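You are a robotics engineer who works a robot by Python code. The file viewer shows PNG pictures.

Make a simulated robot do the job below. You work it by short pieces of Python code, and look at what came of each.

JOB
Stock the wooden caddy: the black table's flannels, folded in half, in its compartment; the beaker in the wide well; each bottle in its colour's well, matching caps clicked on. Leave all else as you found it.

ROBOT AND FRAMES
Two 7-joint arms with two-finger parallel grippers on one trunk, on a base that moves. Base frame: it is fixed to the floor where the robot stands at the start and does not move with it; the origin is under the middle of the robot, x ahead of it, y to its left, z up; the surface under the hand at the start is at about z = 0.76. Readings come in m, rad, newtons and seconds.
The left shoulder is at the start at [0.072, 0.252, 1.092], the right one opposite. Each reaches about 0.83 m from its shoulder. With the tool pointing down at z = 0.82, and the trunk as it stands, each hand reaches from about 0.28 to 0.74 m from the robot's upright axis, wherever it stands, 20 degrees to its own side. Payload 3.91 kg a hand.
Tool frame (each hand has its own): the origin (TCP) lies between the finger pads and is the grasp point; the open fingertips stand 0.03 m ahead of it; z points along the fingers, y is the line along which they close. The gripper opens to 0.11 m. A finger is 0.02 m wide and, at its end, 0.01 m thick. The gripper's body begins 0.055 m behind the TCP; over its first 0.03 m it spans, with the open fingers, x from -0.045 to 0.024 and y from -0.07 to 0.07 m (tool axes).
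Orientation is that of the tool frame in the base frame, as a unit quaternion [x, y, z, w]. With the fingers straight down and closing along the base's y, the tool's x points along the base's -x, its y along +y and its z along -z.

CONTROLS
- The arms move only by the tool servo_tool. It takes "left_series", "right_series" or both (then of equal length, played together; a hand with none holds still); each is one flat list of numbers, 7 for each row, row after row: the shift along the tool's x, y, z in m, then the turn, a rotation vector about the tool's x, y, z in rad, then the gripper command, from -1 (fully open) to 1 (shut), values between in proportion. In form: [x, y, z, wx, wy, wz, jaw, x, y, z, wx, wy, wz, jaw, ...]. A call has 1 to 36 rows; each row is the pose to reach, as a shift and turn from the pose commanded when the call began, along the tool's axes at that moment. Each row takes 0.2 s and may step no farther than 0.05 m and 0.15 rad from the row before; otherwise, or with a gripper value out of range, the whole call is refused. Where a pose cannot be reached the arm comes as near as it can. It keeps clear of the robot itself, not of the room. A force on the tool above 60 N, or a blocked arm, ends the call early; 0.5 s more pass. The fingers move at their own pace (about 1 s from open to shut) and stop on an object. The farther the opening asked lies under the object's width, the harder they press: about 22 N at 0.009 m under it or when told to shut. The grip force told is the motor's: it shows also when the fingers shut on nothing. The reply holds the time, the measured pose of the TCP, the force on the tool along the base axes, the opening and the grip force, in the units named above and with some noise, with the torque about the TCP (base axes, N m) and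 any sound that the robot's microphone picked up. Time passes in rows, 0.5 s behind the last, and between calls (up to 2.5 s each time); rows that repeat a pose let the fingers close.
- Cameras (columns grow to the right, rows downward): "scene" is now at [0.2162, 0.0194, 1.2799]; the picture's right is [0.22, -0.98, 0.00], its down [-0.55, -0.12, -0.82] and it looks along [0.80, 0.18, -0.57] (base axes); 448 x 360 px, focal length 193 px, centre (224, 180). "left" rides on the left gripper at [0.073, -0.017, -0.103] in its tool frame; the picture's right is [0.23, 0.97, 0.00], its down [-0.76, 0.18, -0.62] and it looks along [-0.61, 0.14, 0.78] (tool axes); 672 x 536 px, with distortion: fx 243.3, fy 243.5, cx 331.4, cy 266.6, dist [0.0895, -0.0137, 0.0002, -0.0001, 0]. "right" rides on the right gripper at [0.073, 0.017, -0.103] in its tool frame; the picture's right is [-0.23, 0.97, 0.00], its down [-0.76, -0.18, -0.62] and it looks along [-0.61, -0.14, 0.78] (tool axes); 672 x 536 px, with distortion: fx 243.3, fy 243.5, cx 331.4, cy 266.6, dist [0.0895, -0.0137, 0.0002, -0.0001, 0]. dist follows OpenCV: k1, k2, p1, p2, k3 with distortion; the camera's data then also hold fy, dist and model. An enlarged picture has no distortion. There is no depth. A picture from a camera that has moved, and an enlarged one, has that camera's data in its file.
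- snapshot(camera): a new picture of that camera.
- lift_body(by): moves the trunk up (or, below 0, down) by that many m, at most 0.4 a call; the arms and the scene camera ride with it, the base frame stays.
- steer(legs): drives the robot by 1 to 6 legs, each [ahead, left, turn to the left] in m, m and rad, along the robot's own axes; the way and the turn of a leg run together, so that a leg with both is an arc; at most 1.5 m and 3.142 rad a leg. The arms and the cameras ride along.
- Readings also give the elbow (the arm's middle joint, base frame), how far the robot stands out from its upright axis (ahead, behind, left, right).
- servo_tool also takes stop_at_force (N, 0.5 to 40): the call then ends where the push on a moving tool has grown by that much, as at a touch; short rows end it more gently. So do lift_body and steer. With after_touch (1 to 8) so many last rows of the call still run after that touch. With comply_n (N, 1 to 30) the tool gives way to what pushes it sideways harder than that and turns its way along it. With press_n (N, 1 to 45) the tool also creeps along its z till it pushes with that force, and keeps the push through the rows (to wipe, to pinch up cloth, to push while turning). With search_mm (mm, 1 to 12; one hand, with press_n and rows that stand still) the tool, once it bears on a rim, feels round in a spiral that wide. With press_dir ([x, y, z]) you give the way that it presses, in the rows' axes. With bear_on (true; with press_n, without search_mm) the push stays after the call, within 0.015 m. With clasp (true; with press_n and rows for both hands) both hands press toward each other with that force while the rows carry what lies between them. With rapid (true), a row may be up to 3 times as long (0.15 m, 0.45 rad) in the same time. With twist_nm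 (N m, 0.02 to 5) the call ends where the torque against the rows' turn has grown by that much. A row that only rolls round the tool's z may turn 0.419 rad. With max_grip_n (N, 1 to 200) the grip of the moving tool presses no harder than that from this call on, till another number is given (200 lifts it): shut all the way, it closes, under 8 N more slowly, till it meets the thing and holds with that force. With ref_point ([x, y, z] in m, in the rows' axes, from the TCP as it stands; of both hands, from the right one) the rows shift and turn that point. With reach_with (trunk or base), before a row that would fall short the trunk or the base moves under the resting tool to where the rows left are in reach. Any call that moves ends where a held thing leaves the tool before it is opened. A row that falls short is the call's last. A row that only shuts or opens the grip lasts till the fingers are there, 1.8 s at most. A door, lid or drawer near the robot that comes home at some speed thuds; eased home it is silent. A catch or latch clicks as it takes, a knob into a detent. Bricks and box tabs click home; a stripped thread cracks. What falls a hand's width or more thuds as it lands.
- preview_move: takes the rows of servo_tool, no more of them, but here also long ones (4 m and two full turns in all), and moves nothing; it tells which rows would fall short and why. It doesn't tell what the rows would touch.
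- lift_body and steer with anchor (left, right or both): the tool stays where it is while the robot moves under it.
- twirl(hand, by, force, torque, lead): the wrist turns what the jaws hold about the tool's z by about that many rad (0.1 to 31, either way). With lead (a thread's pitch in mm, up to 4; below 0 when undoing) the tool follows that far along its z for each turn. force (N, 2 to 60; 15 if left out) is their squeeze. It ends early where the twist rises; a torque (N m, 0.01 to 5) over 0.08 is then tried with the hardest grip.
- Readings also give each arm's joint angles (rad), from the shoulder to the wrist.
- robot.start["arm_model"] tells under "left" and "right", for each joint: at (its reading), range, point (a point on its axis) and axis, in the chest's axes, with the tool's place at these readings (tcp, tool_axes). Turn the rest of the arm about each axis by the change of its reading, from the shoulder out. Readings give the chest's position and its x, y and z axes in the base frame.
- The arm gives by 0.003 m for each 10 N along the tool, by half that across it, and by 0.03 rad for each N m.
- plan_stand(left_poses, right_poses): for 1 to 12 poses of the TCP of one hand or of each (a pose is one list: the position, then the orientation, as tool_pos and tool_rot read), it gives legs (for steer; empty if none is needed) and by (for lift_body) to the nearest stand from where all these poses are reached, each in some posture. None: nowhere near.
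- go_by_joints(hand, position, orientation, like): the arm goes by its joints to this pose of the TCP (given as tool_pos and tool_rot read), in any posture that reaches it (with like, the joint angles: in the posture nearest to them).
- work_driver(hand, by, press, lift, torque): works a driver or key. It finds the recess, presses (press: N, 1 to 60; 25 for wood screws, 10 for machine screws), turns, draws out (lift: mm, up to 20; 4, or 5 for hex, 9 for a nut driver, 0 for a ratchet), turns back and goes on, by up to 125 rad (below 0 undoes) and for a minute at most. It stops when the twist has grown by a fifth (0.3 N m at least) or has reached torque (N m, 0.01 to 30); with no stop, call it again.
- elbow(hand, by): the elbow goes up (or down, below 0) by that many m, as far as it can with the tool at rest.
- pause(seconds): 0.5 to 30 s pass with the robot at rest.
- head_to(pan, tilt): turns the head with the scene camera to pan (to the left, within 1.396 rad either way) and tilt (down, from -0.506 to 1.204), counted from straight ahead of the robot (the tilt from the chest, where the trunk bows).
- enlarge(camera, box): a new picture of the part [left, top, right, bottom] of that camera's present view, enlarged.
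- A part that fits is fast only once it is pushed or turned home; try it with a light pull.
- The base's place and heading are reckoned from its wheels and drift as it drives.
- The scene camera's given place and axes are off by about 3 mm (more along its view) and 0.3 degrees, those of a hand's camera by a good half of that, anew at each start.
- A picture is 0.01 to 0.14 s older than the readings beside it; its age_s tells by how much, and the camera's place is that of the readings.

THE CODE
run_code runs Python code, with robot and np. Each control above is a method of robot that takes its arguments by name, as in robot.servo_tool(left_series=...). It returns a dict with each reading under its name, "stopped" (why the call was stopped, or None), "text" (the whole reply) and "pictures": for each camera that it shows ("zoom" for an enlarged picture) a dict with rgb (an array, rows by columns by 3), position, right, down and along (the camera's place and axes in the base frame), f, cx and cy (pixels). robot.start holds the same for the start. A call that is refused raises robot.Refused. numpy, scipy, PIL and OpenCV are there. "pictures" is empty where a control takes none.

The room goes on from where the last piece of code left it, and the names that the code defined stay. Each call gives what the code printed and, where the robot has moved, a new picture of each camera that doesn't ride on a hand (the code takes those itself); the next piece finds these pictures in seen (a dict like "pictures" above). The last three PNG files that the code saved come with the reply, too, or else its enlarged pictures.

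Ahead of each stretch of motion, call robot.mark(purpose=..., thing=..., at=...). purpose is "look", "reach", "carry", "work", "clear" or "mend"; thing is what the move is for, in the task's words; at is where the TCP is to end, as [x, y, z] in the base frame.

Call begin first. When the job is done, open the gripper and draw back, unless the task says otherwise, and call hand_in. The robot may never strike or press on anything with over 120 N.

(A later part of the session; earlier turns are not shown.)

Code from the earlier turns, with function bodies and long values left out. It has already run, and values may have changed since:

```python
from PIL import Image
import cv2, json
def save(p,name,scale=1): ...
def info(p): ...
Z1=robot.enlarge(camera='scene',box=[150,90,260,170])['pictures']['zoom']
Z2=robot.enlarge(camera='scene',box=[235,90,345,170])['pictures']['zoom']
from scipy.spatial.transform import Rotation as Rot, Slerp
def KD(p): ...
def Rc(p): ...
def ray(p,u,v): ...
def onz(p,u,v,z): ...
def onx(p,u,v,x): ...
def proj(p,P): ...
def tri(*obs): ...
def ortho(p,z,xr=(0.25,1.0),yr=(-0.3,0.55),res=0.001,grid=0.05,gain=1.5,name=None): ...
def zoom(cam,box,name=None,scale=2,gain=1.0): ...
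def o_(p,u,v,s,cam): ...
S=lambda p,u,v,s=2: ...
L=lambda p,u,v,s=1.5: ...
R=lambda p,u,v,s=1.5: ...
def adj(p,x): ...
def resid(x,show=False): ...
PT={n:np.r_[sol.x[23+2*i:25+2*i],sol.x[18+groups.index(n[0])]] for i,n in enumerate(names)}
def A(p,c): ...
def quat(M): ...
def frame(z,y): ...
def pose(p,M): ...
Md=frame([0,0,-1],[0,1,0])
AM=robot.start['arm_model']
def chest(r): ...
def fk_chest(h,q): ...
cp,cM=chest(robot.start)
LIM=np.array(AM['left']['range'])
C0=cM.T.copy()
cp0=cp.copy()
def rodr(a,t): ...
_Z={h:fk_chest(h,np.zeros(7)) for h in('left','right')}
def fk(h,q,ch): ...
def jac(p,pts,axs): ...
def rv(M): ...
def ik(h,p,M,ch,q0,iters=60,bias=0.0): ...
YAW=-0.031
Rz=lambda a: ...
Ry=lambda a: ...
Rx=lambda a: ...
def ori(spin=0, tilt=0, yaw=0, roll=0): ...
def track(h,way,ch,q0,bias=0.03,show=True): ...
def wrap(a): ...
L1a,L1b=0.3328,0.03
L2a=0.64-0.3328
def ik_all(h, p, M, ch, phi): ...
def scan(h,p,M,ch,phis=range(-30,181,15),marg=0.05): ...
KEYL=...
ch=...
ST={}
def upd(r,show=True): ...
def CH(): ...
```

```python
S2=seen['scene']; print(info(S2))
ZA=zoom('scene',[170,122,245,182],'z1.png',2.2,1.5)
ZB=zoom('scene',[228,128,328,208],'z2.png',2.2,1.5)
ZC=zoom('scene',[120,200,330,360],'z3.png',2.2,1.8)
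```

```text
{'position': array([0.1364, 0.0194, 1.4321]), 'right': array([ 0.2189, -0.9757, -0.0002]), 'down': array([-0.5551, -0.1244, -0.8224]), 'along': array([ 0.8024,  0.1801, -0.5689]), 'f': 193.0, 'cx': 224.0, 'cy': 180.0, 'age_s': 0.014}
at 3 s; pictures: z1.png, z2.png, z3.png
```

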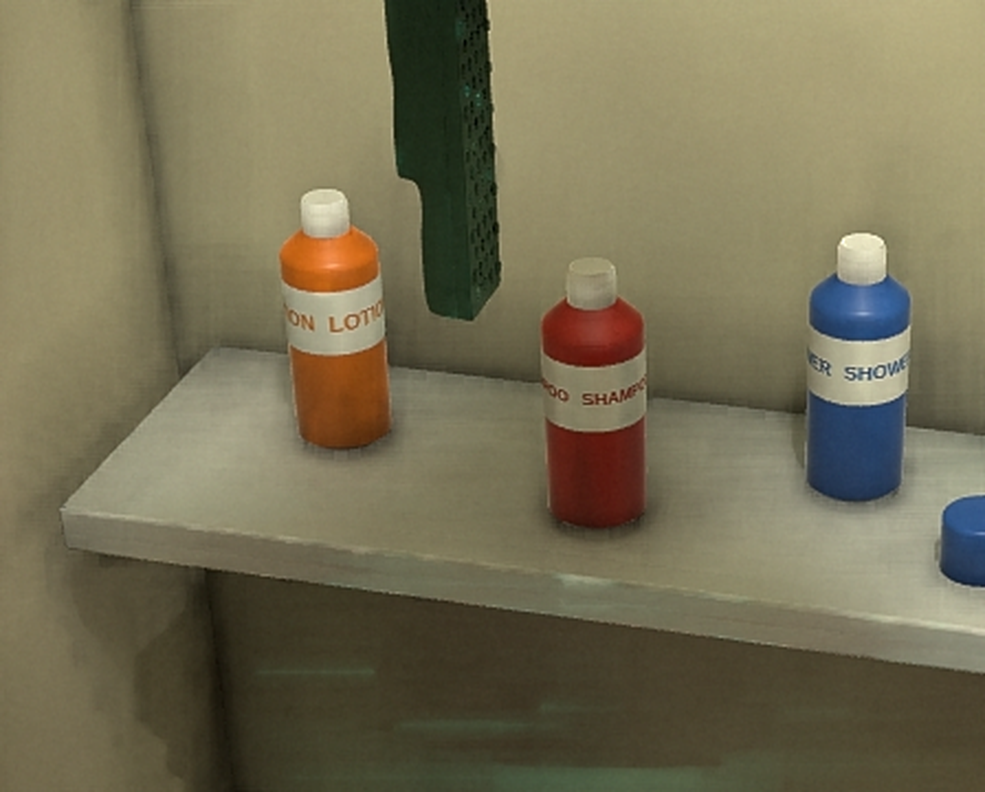

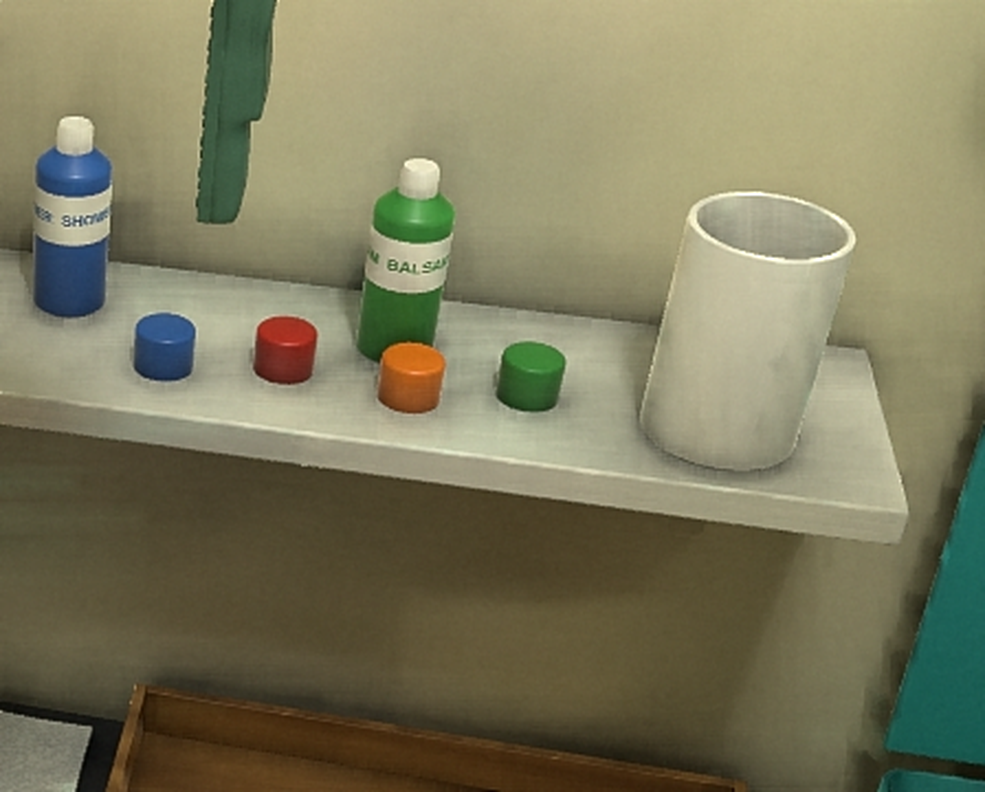

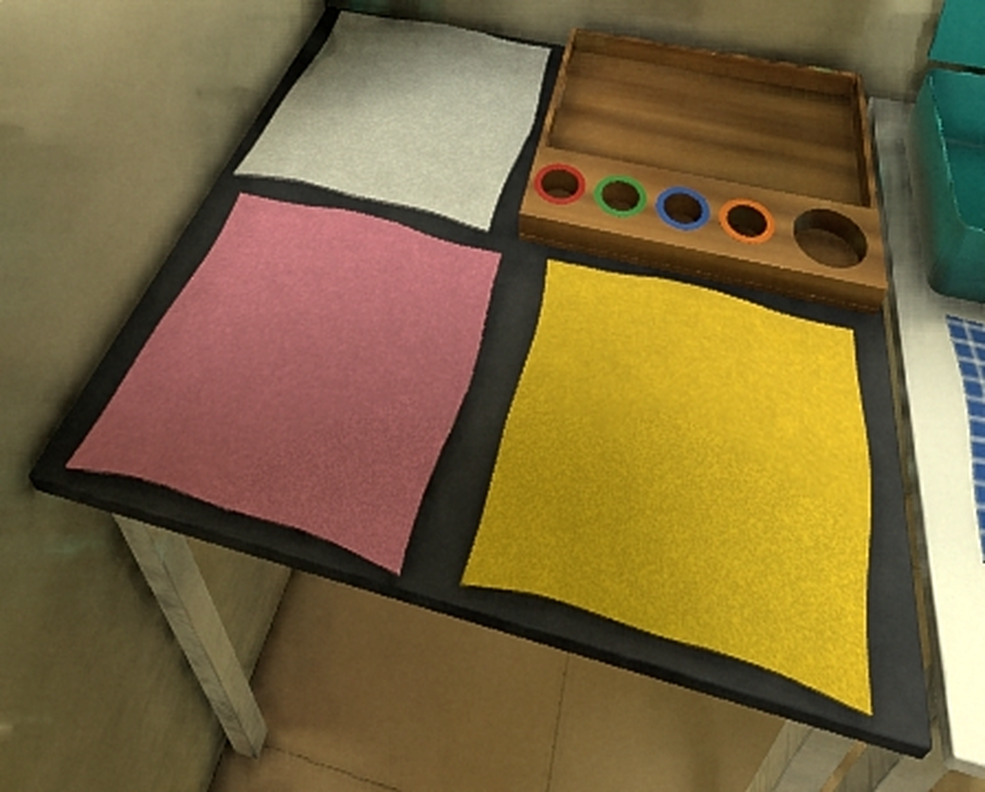

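```python
def px(p,u,v,s,c=0): return (A(p,c),(u+0.5)/s-0.5,(v+0.5)/s-0.5)
for n,(a,b) in dict(FR=(px(Z2,429,269,1),px(ZB,909,514,2.2)),FRlow=(px(Z2,423,287,1),px(ZB,901,543,2.2)),BR=(px(Z2,395,204,1),px(ZB,864,349,2.2)),FL=(px(Z1,34,194,1),px(ZA,60,510,2.2)),BL=(px(Z1,99,148,1),px(ZA,215,347,2.2)),
   greentop=(px(Z2,169.5,101,1),px(ZB,421,166,2.2)),orangetop=(px(Z1,133.5,75,1),px(ZA,324,197,2.2)),capr=(px(Z2,100,190.5,1),px(ZB,287,329,2.2)),capo=(px(Z2,165.5,201.5,1),px(ZB,413,356,2.2)),capg=(px(Z2,227.5,201,1),px(ZB,533.5,354.5,2.2)),beak=(px(Z2,358.5,117.5,1),px(ZB,770.5,227,2.2))).items():
    print(n,tri(a,b))
print('yellow NR',onz(*px(ZC,871,714,2.2),0.7635),'NL',onz(*px(ZC,461,584,2.2),0.7635),'FL',onz(*px(ZC,548,259,2.2),0.7635),'FR',onz(*px(ZC,854,330,2.2),0.7635),'gFL',onz(*px(ZC,341,12,2.2),0.7635))
print('left leg foot',[onz(*px(ZC,u,v,2.2),0) for u,v in((237,752),(258,758),(269,733))])
robot.mark(purpose='look',thing="black table and the floor under it",at=[0.595,0.115,1.24])
r=upd(robot.head_to(pan=0.0,tilt=1.2))
S3=r['pictures'].get('scene') or robot.snapshot(camera='scene')['pictures']['scene']
def show(p,name='scene.png',s=2.5,g=1.7): Image.fromarray(np.clip(p['rgb']*g,0,255).astype(np.uint8)).resize((int(p['rgb'].shape[1]*s),int(p['rgb'].shape[0]*s)),Image.LANCZOS).save(name)
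show(S3); print(info(S3),ST['head pan, tilt'])
```

```text
FR (array([ 0.7676, -0.1913,  1.031 ]), array([0.0001, 0.0001]))
FRlow (array([ 0.7729, -0.1938,  1.0145]), array([0., 0.]))
BR (array([ 0.8951, -0.1963,  1.0288]), array([0.0008, 0.0008]))
FL (array([0.7914, 0.3858, 1.0286]), array([0.0002, 0.0002]))
BL (array([0.9137, 0.3814, 1.0293]), array([0.0002, 0.0002]))
greentop (array([ 0.8573, -0.0033,  1.1105]), array([0.0002, 0.0002]))
orangetop (array([0.8643, 0.3139, 1.1124]), array([0., 0.]))
capr (array([0.8345, 0.0415, 1.0436]), array([0.0002, 0.0002]))
capo (array([ 0.8254, -0.0102,  1.0423]), array([0.0004, 0.0004]))
capg (array([ 0.8371, -0.0578,  1.0422]), array([0.0004, 0.0004]))
beak (array([ 0.8121, -0.1289,  1.1186]), array([0.0007, 0.0007]))
yellow NR [ 0.3544 -0.1551  0.7635] NL [0.3663 0.0938 0.7635] FL [0.6194 0.0799 0.7635] FR [ 0.6068 -0.1705  0.7635] gFL [0.9005 0.3724 0.7635]
left leg foot [array([0.3995, 0.3994, 0.    ]), array([0.3999, 0.3721, 0.    ]), array([0.4248, 0.3688, 0.    ])]
t 4.5 stopped None []
  left [0.5928, 0.1152, 1.2414] [-0.001, 1.0, 0.003, -0.004] F [0.1, -0.2, -0.1] w 0.11 0.0 elb [0.3519, 0.26, 1.309] q [2.007, 0.106, -1.168, 0.754, 1.389, -2.011, 0.649]
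  right [0.4013, -0.1517, 1.3978] [0.001, 1.0, 0.003, -0.004] F [-0.1, 0.2, 0.0] w 0.11 0.0 elb [0.254, -0.38, 1.4412] q [2.553, 0.483, -1.543, 1.41, -0.929, 2.007, -2.054]
  base [-0.002, -0.0018, -0.0] out [0.65, 0.28, 0.34, 0.45] chest [0.0074, -0.0003, 1.2376] [0.9705, 0.0, -0.2412]
{'position': array([ 0.1047, -0.    ,  1.3882]), 'right': array([-0.0006, -1.    ,  0.    ]), 'down': array([-0.9311,  0.0006, -0.3647]), 'along': array([ 0.3647, -0.0002, -0.9311]), 'f': 193.0, 'cx': 224.0, 'cy': 180.0, 'age_s': 0.044} [0.0, 1.197]
at 5 s; pictures: scene, scene.png
```

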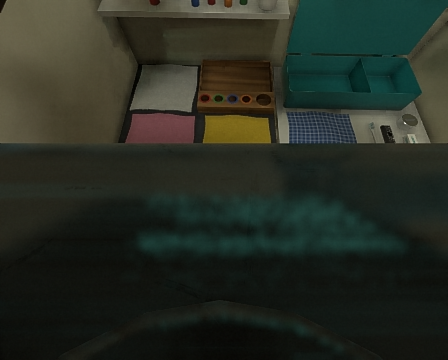

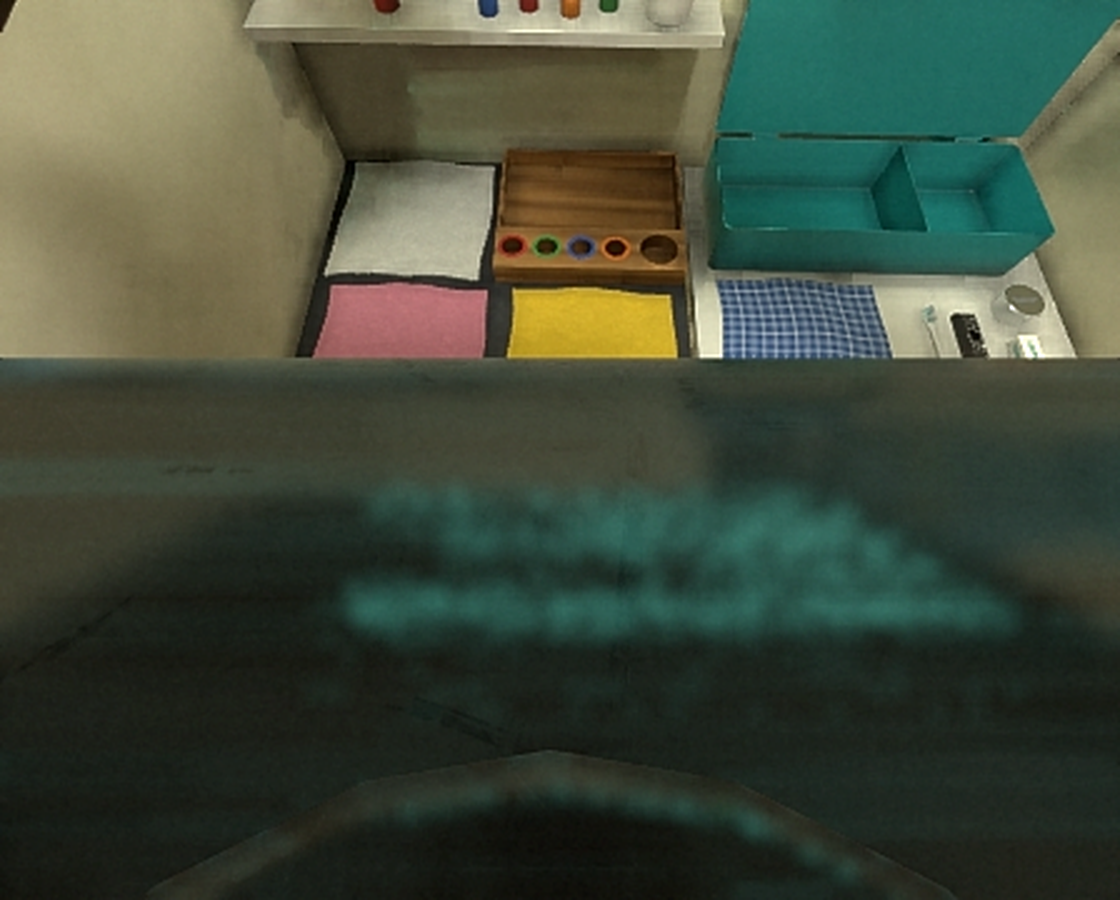

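```python
r=upd(robot.head_to(pan=0.0,tilt=0.68),False)
S4=r['pictures'].get('scene') or robot.snapshot(camera='scene')['pictures']['scene']
show(S4); print(info(S4))
R1=robot.snapshot(camera='right')['pictures']['right']; show(R1,'r.png',1.5)
for z in (0.05,0.15,0.3,0.5,0.76): print(z,[np.round(onz(R1,u,0,z)[:2],3) for u in (100,200,300,400,500,600)])
ch=CH()
for b in ([0.15,-0.06,0],[0.19,-0.06,0]):
    c2=(ch[0]+np.array(b),ch[1]); print('base',b)
    for p,M in KEYL: scan('left',p,M,c2,range(-30,100,15))
    for p,M in KEYL[:4]: scan('right',np.array(p)-[0,0.2,0],M,c2,range(-30,100,15))
```

```text
{'position': array([ 0.1344, -0.    ,  1.4258]), 'right': array([-0.0007, -1.    ,  0.    ]), 'down': array([-0.6281,  0.0004, -0.7782]), 'along': array([ 0.7782, -0.0005, -0.6281]), 'f': 193.0, 'cx': 224.0, 'cy': 180.0, 'age_s': 0.025}
0.05 [array([-0.029, -0.951]), array([ 0.043, -0.581]), array([ 0.123, -0.203]), array([0.215, 0.178]), array([0.314, 0.552]), array([0.416, 0.917])]
0.15 [array([-0.004, -0.895]), array([ 0.063, -0.551]), array([ 0.138, -0.198]), array([0.223, 0.156]), array([0.315, 0.505]), array([0.41 , 0.845])]
0.3 [array([ 0.033, -0.811]), array([ 0.092, -0.505]), array([ 0.159, -0.191]), array([0.235, 0.124]), array([0.317, 0.434]), array([0.401, 0.736])]
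0.5 [array([ 0.082, -0.698]), array([ 0.132, -0.443]), array([ 0.188, -0.182]), array([0.251, 0.081]), array([0.319, 0.339]), array([0.389, 0.591])]
0.76 [array([ 0.147, -0.552]), array([ 0.183, -0.363]), array([ 0.225, -0.17 ]), array([0.271, 0.025]), array([0.322, 0.216]), array([0.374, 0.402])]
base [0.15, -0.06, 0]
left [0.49, 0.06, 0.79]  -15:(y0.12 z0.91 -) 0:(y0.18 z0.90 -) 15:(y0.23 z0.91 -) 30:(y0.28 z0.93 -+) 45:(y0.32 z0.96 -+) 60:(y0.34 z1.00 -+) 75:(y0.35 z1.04 -+) 90:(y0.34 z1.09 -)
left [0.52, 0.05, 0.96]  60:(y0.34 z1.05 -+) 75:(y0.36 z1.12 -) 90:(y0.36 z1.18 -)
left [0.7, 0.05, 0.92]  -15:(y0.09 z0.95 -) 0:(y0.14 z0.94 -) 15:(y0.19 z0.95 -) 30:(y0.24 z0.97 -) 45:(y0.28 z1.00 -) 60:(y0.31 z1.04 -+) 75:(y0.33 z1.09 -+) 90:(y0.33 z1.15 -)
left [0.845, 0.05, 0.805]  -30:(y0.10 z1.04 -+) -15:(y0.11 z1.03 -+) 0:(y0.13 z1.03 -) 15:(y0.14 z1.03 -) 30:(y0.16 z1.04 -) 45:(y0.17 z1.05 -) 60:(y0.18 z1.06 -+) 75:(y0.18 z1.07 -+) 90:(y0.18 z1.09 -+)
left [0.5, 0.16, 0.79]  -15:(y0.13 z0.91 -) 0:(y0.19 z0.90 -) 15:(y0.25 z0.91 -) 30:(y0.31 z0.93 -+) 45:(y0.36 z0.96 -+) 60:(y0.39 z1.00 -+) 75:(y0.42 z1.04 -+) 90:(y0.42 z1.09 -+)
left [0.68, 0.25, 0.79]  -30:(y0.13 z0.96 -+) -15:(y0.17 z0.95 -) 0:(y0.21 z0.94 -) 15:(y0.26 z0.95 -) 30:(y0.30 z0.96 -) 45:(y0.34 z0.99 -+) 60:(y0.37 z1.02 -+) 75:(y0.39 z1.06 -+) 90:(y0.40 z1.10 -+)
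left [0.41, 0.25, 0.79]  -15:(y0.10 z0.92 -) 0:(y0.17 z0.91 -) 15:(y0.24 z0.92 -) 30:(y0.31 z0.94 -) 45:(y0.37 z0.96 -+) 60:(y0.42 z1.00 -+) 75:(y0.46 z1.04 -+) 90:(y0.49 z1.09 -+)
left [0.865, 0.315, 1.09]  -30:(y0.17 z1.06 -) -15:(y0.21 z1.04 -) 0:(y0.26 z1.04 -) 15:(y0.30 z1.04 -) 30:(y0.34 z1.06 -) 45:(y0.38 z1.09 -+) 60:(y0.40 z1.12 -+) 75:(y0.42 z1.16 -+) 90:(y0.43 z1.21 -+)
right [ 0.49 -0.14  0.79]  -15:(y-0.23 z0.91 -) 0:(y-0.28 z0.90 -) 15:(y-0.34 z0.91 -) 30:(y-0.38 z0.93 -+) 45:(y-0.41 z0.96 -+) 60:(y-0.43 z1.00 -+) 75:(y-0.43 z1.05 +) 90:(y-0.42 z1.10 +)
right [ 0.52 -0.15  0.96]  60:(y-0.44 z1.06 +) 75:(y-0.45 z1.12 +) 90:(y-0.46 z1.18 +)
right [ 0.7  -0.15  0.92]  -15:(y-0.20 z0.95 -+) 0:(y-0.25 z0.94 -) 15:(y-0.30 z0.95 -) 30:(y-0.35 z0.97 -) 45:(y-0.39 z1.00 -) 60:(y-0.41 z1.05 -+) 75:(y-0.43 z1.10 -+) 90:(y-0.43 z1.15 +)
right [ 0.845 -0.15   0.805]  -30:(y-0.21 z1.05 -+) -15:(y-0.22 z1.05 -+) 0:(y-0.23 z1.05 -) 15:(y-0.24 z1.05 -) 30:(y-0.25 z1.05 -) 45:(y-0.26 z1.06 -) 60:(y-0.27 z1.07 -+) 75:(y-0.27 z1.08 -+) 90:(y-0.27 z1.09 -+)
base [0.19, -0.06, 0]
left [0.49, 0.06, 0.79]  -15:(y0.13 z0.91 -) 0:(y0.19 z0.90 -) 15:(y0.25 z0.91 -) 30:(y0.29 z0.92 -+) 45:(y0.33 z0.96 -+) 60:(y0.35 z1.00 -+) 75:(y0.36 z1.04 -) 90:(y0.35 z1.09 -)
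left [0.52, 0.05, 0.96]  60:(y0.34 z1.05 -) 75:(y0.36 z1.11 -) 90:(y0.36 z1.18 -)
left [0.7, 0.05, 0.92]  -15:(y0.09 z0.93 -) 0:(y0.15 z0.92 -) 15:(y0.20 z0.93 -) 30:(y0.25 z0.95 -) 45:(y0.30 z0.99 -) 60:(y0.33 z1.04 -+) 75:(y0.34 z1.09 -+) 90:(y0.34 z1.15 -)
left [0.845, 0.05, 0.805]  -15:(y0.10 z0.98 -) 0:(y0.13 z0.98 -) 15:(y0.16 z0.98 -) 30:(y0.19 z0.99 -) 45:(y0.21 z1.01 -) 60:(y0.23 z1.03 -+) 75:(y0.24 z1.06 -+) 90:(y0.24 z1.09 -+)
left [0.5, 0.16, 0.79]  -15:(y0.13 z0.91 -) 0:(y0.19 z0.90 -) 15:(y0.26 z0.91 -) 30:(y0.32 z0.92 -+) 45:(y0.37 z0.96 -+) 60:(y0.41 z1.00 -+) 75:(y0.43 z1.04 -+) 90:(y0.43 z1.09 -+)
left [0.68, 0.25, 0.79]  -30:(y0.11 z0.95 -+) -15:(y0.16 z0.93 -) 0:(y0.21 z0.92 -) 15:(y0.26 z0.93 -) 30:(y0.31 z0.95 -+) 45:(y0.35 z0.98 -+) 60:(y0.39 z1.01 -+) 75:(y0.41 z1.05 -+) 90:(y0.42 z1.10 -+)
left [0.41, 0.25, 0.79]  0:(y0.15 z0.93 -) 15:(y0.22 z0.93 -) 30:(y0.29 z0.95 -) 45:(y0.36 z0.97 -+) 60:(y0.41 z1.00 -+) 75:(y0.46 z1.04 -+) 90:(y0.49 z1.08 -+)
left [0.865, 0.315, 1.09]  -30:(y0.16 z1.03 -) -15:(y0.21 z1.02 -) 0:(y0.26 z1.01 -) 15:(y0.31 z1.02 -) 30:(y0.35 z1.03 -) 45:(y0.39 z1.07 -+) 60:(y0.43 z1.11 -+) 75:(y0.45 z1.16 -+) 90:(y0.45 z1.21 -+)
right [ 0.49 -0.14  0.79]  -15:(y-0.24 z0.91 -) 0:(y-0.30 z0.90 -) 15:(y-0.35 z0.91 -) 30:(y-0.39 z0.93 -+) 45:(y-0.42 z0.96 -+) 60:(y-0.44 z1.00 +) 75:(y-0.44 z1.04 +) 90:(y-0.43 z1.09 +)
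right [ 0.52 -0.15  0.96]  60:(y-0.44 z1.05 +) 75:(y-0.46 z1.11 +) 90:(y-0.45 z1.18 -+)
right [ 0.7  -0.15  0.92]  -15:(y-0.20 z0.94 -+) 0:(y-0.26 z0.93 -) 15:(y-0.31 z0.94 -) 30:(y-0.36 z0.96 -) 45:(y-0.40 z0.99 -) 60:(y-0.43 z1.04 -+) 75:(y-0.44 z1.09 +) 90:(y-0.44 z1.15 +)
right [ 0.845 -0.15   0.805]  -15:(y-0.21 z0.99 -+) 0:(y-0.24 z0.99 -) 15:(y-0.27 z0.99 -) 30:(y-0.29 z1.00 -) 45:(y-0.31 z1.02 -) 60:(y-0.33 z1.04 -) 75:(y-0.33 z1.06 -+) 90:(y-0.33 z1.09 -+)
at 6 s; pictures: scene, scene.png, r.png
```

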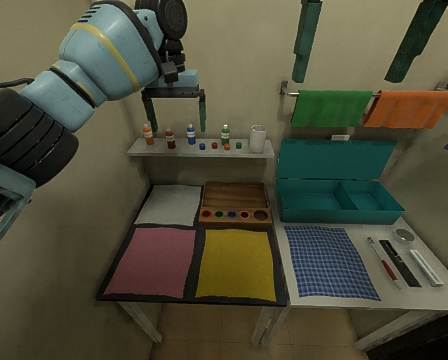

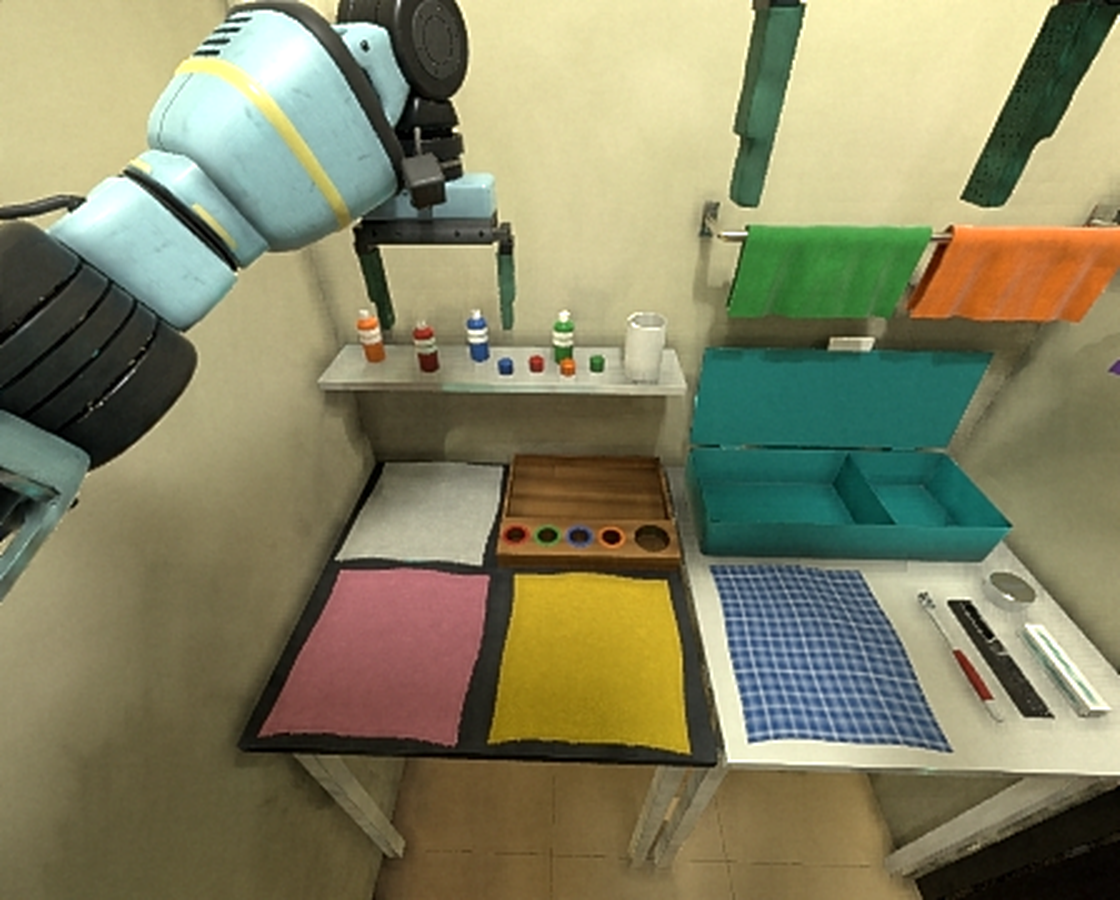

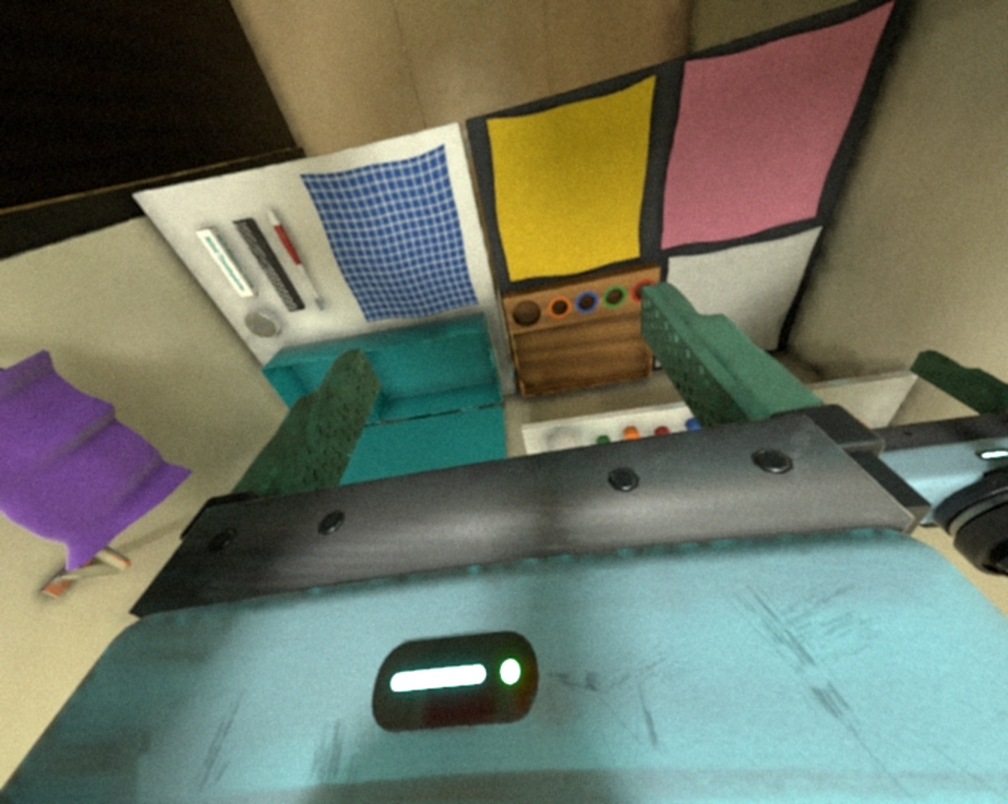

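```python
robot.mark(purpose='reach',thing="yellow flannel",at=[0.49,0.06,0.79])
r=upd(robot.steer(legs=[[0.17,-0.10,0.0]]))
S5=robot.snapshot(camera='scene')['pictures']['scene']; show(S5); print(info(S5))
ZD=zoom('scene',[190,220,320,324],'z1.png',2.2,1.6)
ZE=zoom('scene',[60,215,200,327],'z2.png',2.2,1.6)
```

```text
t 11.8 stopped stopped in leg 1: the robot was blocked (the scanner: something stands in the base's way); the commanded pose is now the measured one ['stops so far: 1', "stopped in leg 1: the robot was blocked (the scanner: something stands in the base's way); the commanded pose is now the measured one"]
  left [0.703, 0.0494, 1.2419] [-0.001, 1.0, 0.003, -0.003] F [0.1, -0.1, 0.1] w 0.11 0.1 elb [0.4621, 0.194, 1.309] q [2.009, 0.106, -1.168, 0.754, 1.389, -2.011, 0.649]
  right [0.5114, -0.2176, 1.3982] [0.001, 1.0, 0.003, -0.004] F [0.1, 0.1, 0.0] w 0.11 0.1 elb [0.3639, -0.4458, 1.4409] q [2.553, 0.483, -1.543, 1.41, -0.929, 2.009, -2.054]
  base [0.1098, -0.0649, -0.004] out [0.65, 0.28, 0.34, 0.45] chest [0.1176, -0.0654, 1.2376] [0.9705, -0.0001, -0.2412]
{'position': array([ 0.2447, -0.0657,  1.4258]), 'right': array([-0.0008, -1.    ,  0.    ]), 'down': array([-0.628 ,  0.0005, -0.7782]), 'along': array([ 0.7782, -0.0006, -0.628 ]), 'f': 193.0, 'cx': 224.0, 'cy': 180.0, 'age_s': 0.039}
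at 12 s; pictures: scene, scene.png, z1.png, z2.png
```

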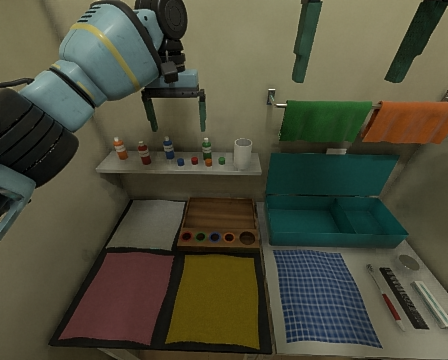

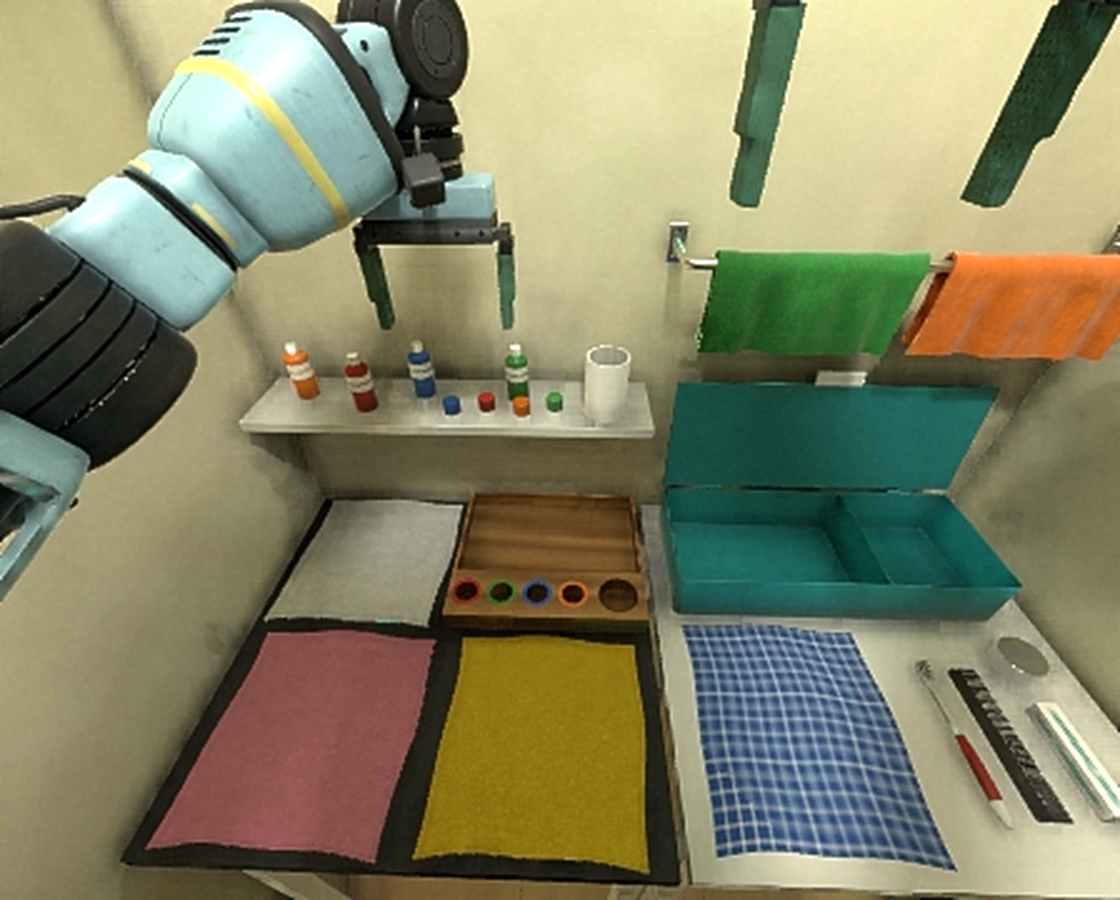

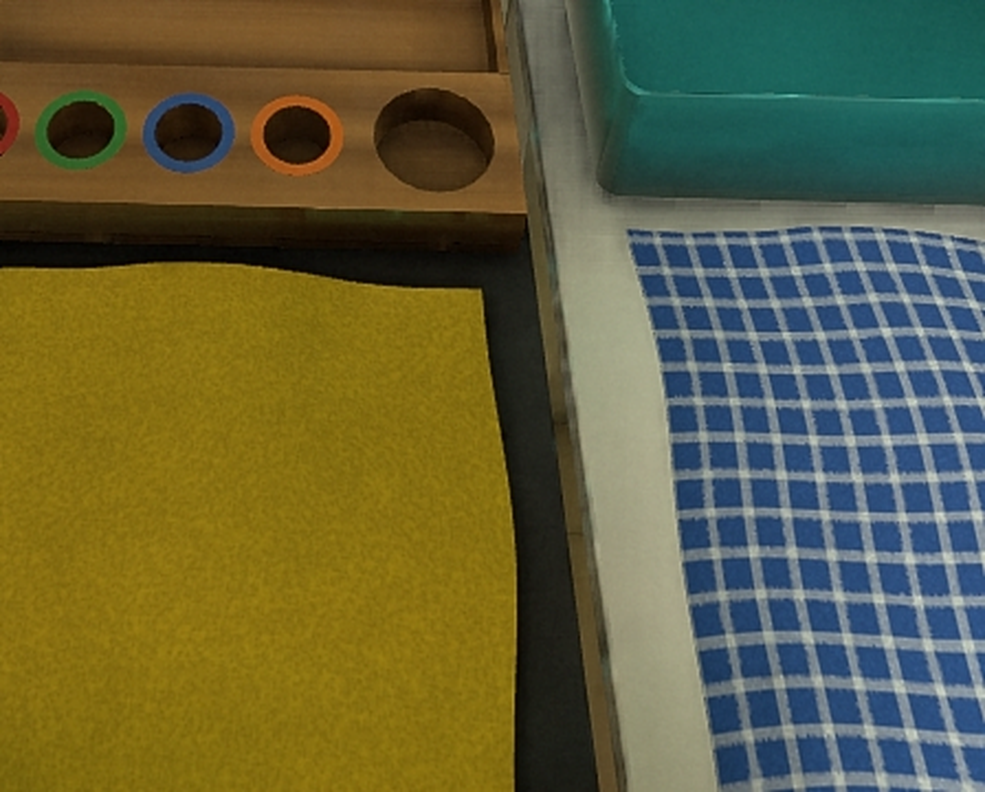

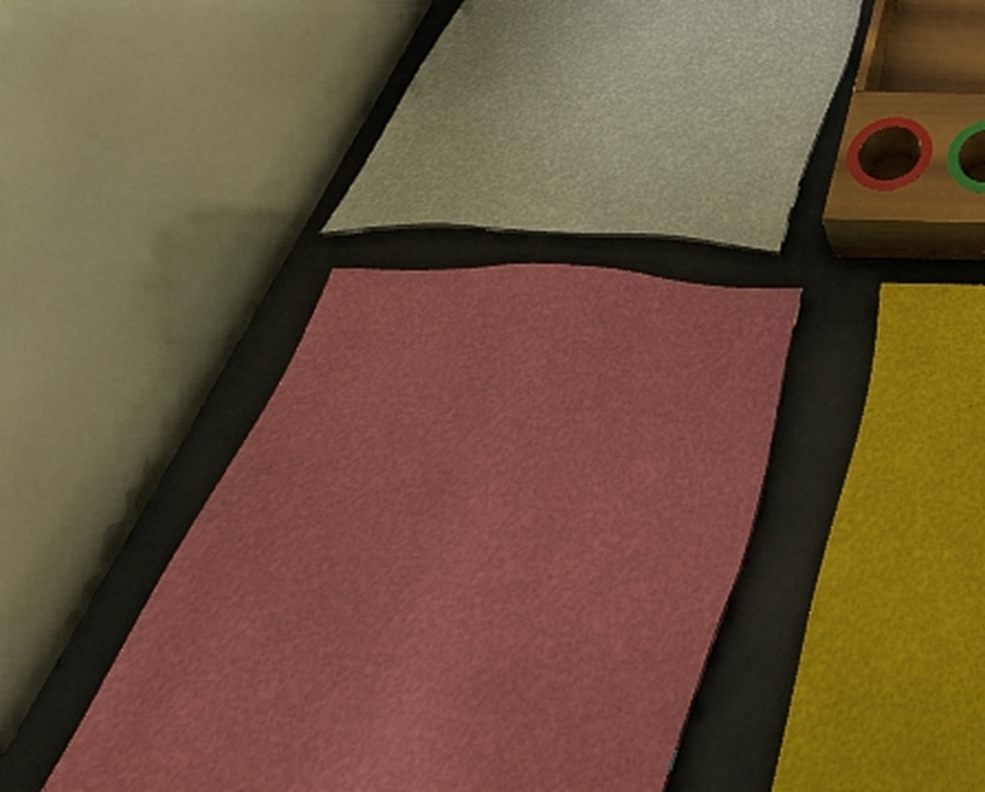

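```python
obs={'k:green':px(ZD,80.5,130,2.2),'k:blue':px(ZD,188,132.5,2.2),'k:orange':px(ZD,296.5,135.5,2.2),'k:wide':px(ZD,434,139,2.2),'k:NR':px(ZD,525,213,2.2),'c:yFR':px(ZD,482,289,2.2),'k:red':px(ZE,889,153.5,2.2),'c:yFL':px(ZE,881,283,2.2),'c:pFR':px(ZE,803,289,2.2),'c:pFL':px(ZE,332,268,2.2),'c:gNL':px(ZE,321,232,2.2),'c:gNR':px(ZE,780,250,2.2)}
for n,o in obs.items(): print(n,onz(*o,PT[n][2])-PT[n])
def chest_at(z,bx=0.11,by=-0.065):
    t=(z-1.2376)/(1.1019-1.2376); return np.array([bx+0.0094+t*0.0475,by,z]),Ry(0.2436+t*0.286)
def tcp(tip,M): return np.array(tip,float)-0.03*M[:,2]
KP=[((0.49,0.762),0),((0.50,0.89),20),((0.62,0.895),30),((0.74,0.885),40),((0.858,0.79),40)]
for z in (1.2376,1.19,1.16,1.13):
    c2=chest_at(z); print('chest z',z)
    for (x,zz),t in KP: scan('left',tcp([x,0.055,zz],ori(-90,t)),ori(-90,t),c2,range(0,100,15))
    for p,M in KEYL[4:]: scan('left',p,M,c2,range(-15,100,15))
    for (x,zz),t in KP: scan('right',tcp([x,-0.145,zz],ori(-90,t)),ori(-90,t),c2,range(30,130,15))
```

```text
1 -) 30:(y0.26 z0.93 -+) 45:(y0.30 z0.96 -+) 60:(y0.32 z1.00 -+) 75:(y0.33 z1.05 -+) 90:(y0.33 z1.10 -+)
left [0.4897 0.0553 0.9182]  45:(y0.32 z0.98 -+) 60:(y0.35 z1.03 -+) 75:(y0.36 z1.09 -) 90:(y0.36 z1.16 -)
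left [0.605  0.0555 0.921 ]  0:(y0.14 z0.92 -) 15:(y0.20 z0.93 -) 30:(y0.26 z0.96 -) 45:(y0.30 z0.99 -+) 60:(y0.33 z1.04 -+) 75:(y0.35 z1.09 -+) 90:(y0.35 z1.15 -)
left [0.7207 0.0556 0.908 ]  0:(y0.14 z0.95 -) 15:(y0.19 z0.96 -) 30:(y0.23 z0.98 -) 45:(y0.27 z1.01 -) 60:(y0.29 z1.05 -+) 75:(y0.31 z1.09 -+) 90:(y0.31 z1.14 -+)
left [0.8387 0.0556 0.813 ] 
left [0.5, 0.16, 0.79]  -15:(y0.12 z0.91 -) 0:(y0.18 z0.90 -) 15:(y0.24 z0.91 -) 30:(y0.30 z0.93 -+) 45:(y0.34 z0.96 -+) 60:(y0.38 z1.00 -+) 75:(y0.40 z1.05 -+) 90:(y0.40 z1.10 -+)
left [0.68, 0.25, 0.79]  -15:(y0.18 z0.97 -) 0:(y0.21 z0.97 -) 15:(y0.25 z0.97 -) 30:(y0.29 z0.99 -) 45:(y0.32 z1.01 -+) 60:(y0.34 z1.03 -+) 75:(y0.36 z1.06 -+) 90:(y0.37 z1.10 -+)
left [0.41, 0.25, 0.79]  -15:(y0.11 z0.91 -) 0:(y0.17 z0.90 -) 15:(y0.24 z0.91 -) 30:(y0.31 z0.93 -+) 45:(y0.37 z0.96 -+) 60:(y0.42 z1.00 -+) 75:(y0.46 z1.04 -+) 90:(y0.48 z1.09 -+)
left [0.865, 0.315, 1.09]  -15:(y0.22 z1.07 -) 0:(y0.25 z1.07 -) 15:(y0.29 z1.07 -) 30:(y0.32 z1.09 -) 45:(y0.35 z1.11 -) 60:(y0.37 z1.14 -+) 75:(y0.39 z1.17 -+) 90:(y0.39 z1.21 -+)
right [ 0.49  -0.145  0.792]  30:(y-0.37 z0.94 -+) 45:(y-0.40 z0.97 -+) 60:(y-0.42 z1.00 -+) 75:(y-0.43 z1.05 -+) 90:(y-0.42 z1.10 +) 105:(y-0.40 z1.15 +) 120:(y-0.37 z1.19 +)
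right [ 0.4897 -0.1447  0.9182]  45:(y-0.42 z0.98 -+) 60:(y-0.44 z1.03 +) 75:(y-0.45 z1.09 +) 90:(y-0.45 z1.16 -+) 105:(y-0.42 z1.22 -+) 120:(y-0.39 z1.28 -+)
right [ 0.605  -0.1445  0.921 ]  30:(y-0.36 z0.96 -) 45:(y-0.40 z1.00 -) 60:(y-0.42 z1.04 -+) 75:(y-0.44 z1.10 +) 90:(y-0.43 z1.15 +) 105:(y-0.42 z1.21 +) 120:(y-0.39 z1.26 -+)
right [ 0.7207 -0.1444  0.908 ]  30:(y-0.33 z0.99 -) 45:(y-0.36 z1.01 -) 60:(y-0.39 z1.05 -+) 75:(y-0.40 z1.09 -+) 90:(y-0.40 z1.14 +) 105:(y-0.39 z1.18 +) 120:(y-0.36 z1.23 +)
right [ 0.8387 -0.1444  0.813 ] 
chest z 1.19
left [0.49  0.055 0.792]  45:(y0.31 z0.92 -+) 60:(y0.33 z0.97 -+) 75:(y0.35 z1.02 -+) 90:(y0.34 z1.07 -)
left [0.4897 0.0553 0.9182]  60:(y0.35 z1.00 -+) 75:(y0.36 z1.06 -) 90:(y0.36 z1.13 -)
left [0.605  0.0555 0.921 ]  0:(y0.14 z0.88 -) 15:(y0.20 z0.89 -) 30:(y0.25 z0.92 -) 45:(y0.30 z0.95 -+) 60:(y0.33 z1.01 -+) 75:(y0.35 z1.07 -+) 90:(y0.36 z1.13 -)
left [0.7207 0.0556 0.908 ]  0:(y0.13 z0.91 -) 15:(y0.19 z0.92 -) 30:(y0.24 z0.94 -) 45:(y0.28 z0.97 -) 60:(y0.30 z1.01 -+) 75:(y0.32 z1.06 -+) 90:(y0.32 z1.11 -+)
left [0.8387 0.0556 0.813 ]  0:(y0.13 z0.98 -) 15:(y0.15 z0.99 -) 30:(y0.17 z1.00 -) 45:(y0.19 z1.01 -+) 60:(y0.20 z1.03 -+) 75:(y0.20 z1.04 -+) 90:(y0.21 z1.07 -+)
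left [0.5, 0.16, 0.79]  45:(y0.36 z0.92 -+) 60:(y0.39 z0.96 -+) 75:(y0.42 z1.02 -+) 90:(y0.42 z1.07 -+)
left [0.68, 0.25, 0.79]  -15:(y0.17 z0.92 -) 0:(y0.21 z0.91 -) 15:(y0.26 z0.92 -) 30:(y0.30 z0.93 -) 45:(y0.34 z0.96 -+) 60:(y0.37 z0.99 -+) 75:(y0.39 z1.03 -+) 90:(y0.40 z1.07 -+)
left [0.41, 0.25, 0.79]  -15:(y0.10 z0.86 -) 0:(y0.17 z0.85 -) 15:(y0.24 z0.86 -) 30:(y0.31 z0.88 -+) 45:(y0.38 z0.91 -+) 60:(y0.43 z0.96 -+) 75:(y0.47 z1.01 -+) 90:(y0.49 z1.06 -+)
left [0.865, 0.315, 1.09]  -15:(y0.22 z1.03 -) 0:(y0.26 z1.03 -) 15:(y0.30 z1.03 -) 30:(y0.33 z1.05 -) 45:(y0.36 z1.07 -+) 60:(y0.39 z1.11 -+) 75:(y0.40 z1.14 -+) 90:(y0.41 z1.18 -+)
right [ 0.49  -0.145  0.792]  45:(y-0.41 z0.92 -+) 60:(y-0.43 z0.97 -+) 75:(y-0.44 z1.02 +) 90:(y-0.44 z1.07 +) 105:(y-0.42 z1.13 +) 120:(y-0.38 z1.18 +)
right [ 0.4897 -0.1447  0.9182]  60:(y-0.44 z1.00 +) 75:(y-0.45 z1.07 +) 90:(y-0.45 z1.13 -+) 105:(y-0.43 z1.20 -+) 120:(y-0.40 z1.27 -+)
right [ 0.605  -0.1445  0.921 ]  30:(y-0.35 z0.92 -) 45:(y-0.40 z0.96 -+) 60:(y-0.43 z1.01 -+) 75:(y-0.44 z1.07 +) 90:(y-0.44 z1.13 +) 105:(y-0.43 z1.19 +) 120:(y-0.40 z1.25 -+)
right [ 0.7207 -0.1444  0.908 ]  30:(y-0.34 z0.94 -) 45:(y-0.37 z0.97 -) 60:(y-0.40 z1.02 -+) 75:(y-0.41 z1.06 -+) 90:(y-0.41 z1.11 +) 105:(y-0.40 z1.17 +) 120:(y-0.38 z1.21 +)
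right [ 0.8387 -0.1444  0.813 ]  30:(y-0.26 z1.02 -) 45:(y-0.27 z1.02 -) 60:(y-0.28 z1.04 -+) 75:(y-0.29 z1.05 -+) 90:(y-0.29 z1.07 -+) 105:(y-0.28 z1.08 -+) 120:(y-0.27 z1.10 -+)
chest z 1.16
left [0.49  0.055 0.792]  45:(y0.31 z0.90 -+) 60:(y0.34 z0.94 -+) 75:(y0.35 z1.00 -+) 90:(y0.35 z1.06 -)
left [0.4897 0.0553 0.9182]  75:(y0.36 z1.05 -) 90:(y0.36 z1.12 -)
left [0.605  0.0555 0.921 ]  45:(y0.30 z0.93 -+) 60:(y0.33 z0.99 -+) 75:(y0.36 z1.05 -+) 90:(y0.36 z1.11 -)
left [0.7207 0.0556 0.908 ]  0:(y0.13 z0.88 -) 15:(y0.19 z0.89 -) 30:(y0.24 z0.91 -) 45:(y0.28 z0.95 -) 60:(y0.31 z0.99 -+) 75:(y0.33 z1.04 -+) 90:(y0.33 z1.10 -+)
left [0.8387 0.0556 0.813 ]  0:(y0.13 z0.94 -) 15:(y0.16 z0.94 -) 30:(y0.18 z0.95 -) 45:(y0.21 z0.97 -+) 60:(y0.22 z1.00 -+) 75:(y0.23 z1.02 -+) 90:(y0.23 z1.05 -+)
left [0.5, 0.16, 0.79]  45:(y0.36 z0.89 -+) 60:(y0.40 z0.94 -+) 75:(y0.42 z1.00 -+) 90:(y0.43 z1.06 -+)
left [0.68, 0.25, 0.79]  -15:(y0.16 z0.89 -) 0:(y0.21 z0.88 -) 15:(y0.26 z0.89 -) 30:(y0.31 z0.90 -+) 45:(y0.35 z0.93 -+) 60:(y0.38 z0.97 -+) 75:(y0.40 z1.01 -+) 90:(y0.41 z1.06 -+)
left [0.41, 0.25, 0.79]  30:(y0.32 z0.85 -+) 45:(y0.38 z0.89 -+) 60:(y0.44 z0.93 -+) 75:(y0.48 z0.99 -+) 90:(y0.50 z1.05 -+)
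left [0.865, 0.315, 1.09]  -15:(y0.22 z1.01 -) 0:(y0.26 z1.01 -) 15:(y0.30 z1.01 -) 30:(y0.34 z1.03 -) 45:(y0.37 z1.05 -+) 60:(y0.40 z1.09 -+) 75:(y0.41 z1.13 -+) 90:(y0.42 z1.17 -+-+)
right [ 0.49  -0.145  0.792]  45:(y-0.41 z0.90 -+) 60:(y-0.44 z0.95 -+) 75:(y-0.45 z1.00 +) 90:(y-0.44 z1.06 +) 105:(y-0.42 z1.12 +) 120:(y-0.39 z1.17 +)
right [ 0.4897 -0.1447  0.9182]  75:(y-0.45 z1.05 +) 90:(y-0.45 z1.12 -+) 105:(y-0.43 z1.19 -+) 120:(y-0.40 z1.26 -+)
right [ 0.605  -0.1445  0.921 ]  45:(y-0.39 z0.94 -+) 60:(y-0.43 z0.99 -+) 75:(y-0.44 z1.05 +) 90:(y-0.45 z1.12 +) 105:(y-0.43 z1.18 +) 120:(y-0.41 z1.24 -+)
right [ 0.7207 -0.1444  0.908 ]  30:(y-0.34 z0.92 -) 45:(y-0.37 z0.95 -) 60:(y-0.40 z0.99 -+) 75:(y-0.42 z1.04 -+) 90:(y-0.42 z1.10 +) 105:(y-0.41 z1.15 +) 120:(y-0.39 z1.20 +)
right [ 0.8387 -0.1444  0.813 ]  30:(y-0.28 z0.97 -) 45:(y-0.30 z0.98 -) 60:(y-0.31 z1.00 -+) 75:(y-0.32 z1.03 -+) 90:(y-0.32 z1.05 -+) 105:(y-0.31 z1.08 -+) 120:(y-0.30 z1.10 -+)
chest z 1.13
left [0.49  0.055 0.792]  60:(y0.34 z0.92 -+) 75:(y0.36 z0.98 -) 90:(y0.36 z1.04 -)
left [0.4897 0.0553 0.9182]  75:(y0.36 z1.03 -) 90:(y0.36 z1.11 -)
left [0.605  0.0555 0.921 ]  60:(y0.33 z0.97 -+) 75:(y0.36 z1.03 -+) 90:(y0.36 z1.10 -)
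left [0.7207 0.0556 0.908 ]  0:(y0.13 z0.86 -) 15:(y0.18 z0.86 -) 30:(y0.24 z0.89 -) 45:(y0.28 z0.92 -+) 60:(y0.31 z0.97 -+) 75:(y0.33 z1.03 -+) 90:(y0.34 z1.08 -+)
left [0.8387 0.0556 0.813 ]  0:(y0.13 z0.90 -) 15:(y0.16 z0.91 -) 30:(y0.20 z0.92 -) 45:(y0.22 z0.94 -+) 60:(y0.24 z0.97 -+) 75:(y0.25 z1.00 -+) 90:(y0.26 z1.04 -+)
left [0.5, 0.16, 0.79]  60:(y0.41 z0.92 -+) 75:(y0.43 z0.98 -+) 90:(y0.44 z1.04 -+)
left [0.68, 0.25, 0.79]  -15:(y0.16 z0.86 -) 0:(y0.21 z0.85 -) 15:(y0.27 z0.86 -) 30:(y0.31 z0.88 -+) 45:(y0.36 z0.91 -+) 60:(y0.39 z0.95 -+) 75:(y0.41 z0.99 -+) 90:(y0.42 z1.04 -+)
left [0.41, 0.25, 0.79] 
left [0.865, 0.315, 1.09]  -15:(y0.22 z0.99 -) 0:(y0.26 z0.99 -) 15:(y0.30 z0.99 -) 30:(y0.34 z1.01 -) 45:(y0.38 z1.04 -+) 60:(y0.40 z1.07 -+) 75:(y0.42 z1.11 -+) 90:(y0.42 z1.15 -+-+)
right [ 0.49  -0.145  0.792]  60:(y-0.44 z0.92 +) 75:(y-0.45 z0.98 +) 90:(y-0.45 z1.04 +) 105:(y-0.43 z1.11 +) 120:(y-0.39 z1.16 +)
right [ 0.4897 -0.1447  0.9182]  75:(y-0.44 z1.03 -+) 90:(y-0.45 z1.11 -+) 105:(y-0.43 z1.18 -+) 120:(y-0.41 z1.25 -+)
right [ 0.605  -0.1445  0.921 ]  60:(y-0.42 z0.97 -+) 75:(y-0.44 z1.03 +) 90:(y-0.45 z1.10 +) 105:(y-0.44 z1.17 +) 120:(y-0.41 z1.23 -+)
right [ 0.7207 -0.1444  0.908 ]  30:(y-0.34 z0.89 -) 45:(y-0.38 z0.93 -) 60:(y-0.41 z0.97 -+) 75:(y-0.42 z1.03 -+) 90:(y-0.43 z1.08 +) 105:(y-0.42 z1.14 +) 120:(y-0.39 z1.19 +)
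right [ 0.8387 -0.1444  0.813 ]  30:(y-0.29 z0.93 -) 45:(y-0.32 z0.95 -) 60:(y-0.33 z0.98 -+) 75:(y-0.34 z1.00 -+) 90:(y-0.34 z1.04 -+) 105:(y-0.34 z1.07 -+) 120:(y-0.32 z1.10 -+)
at 12 s; pictures: none, as the robot has not moved
```

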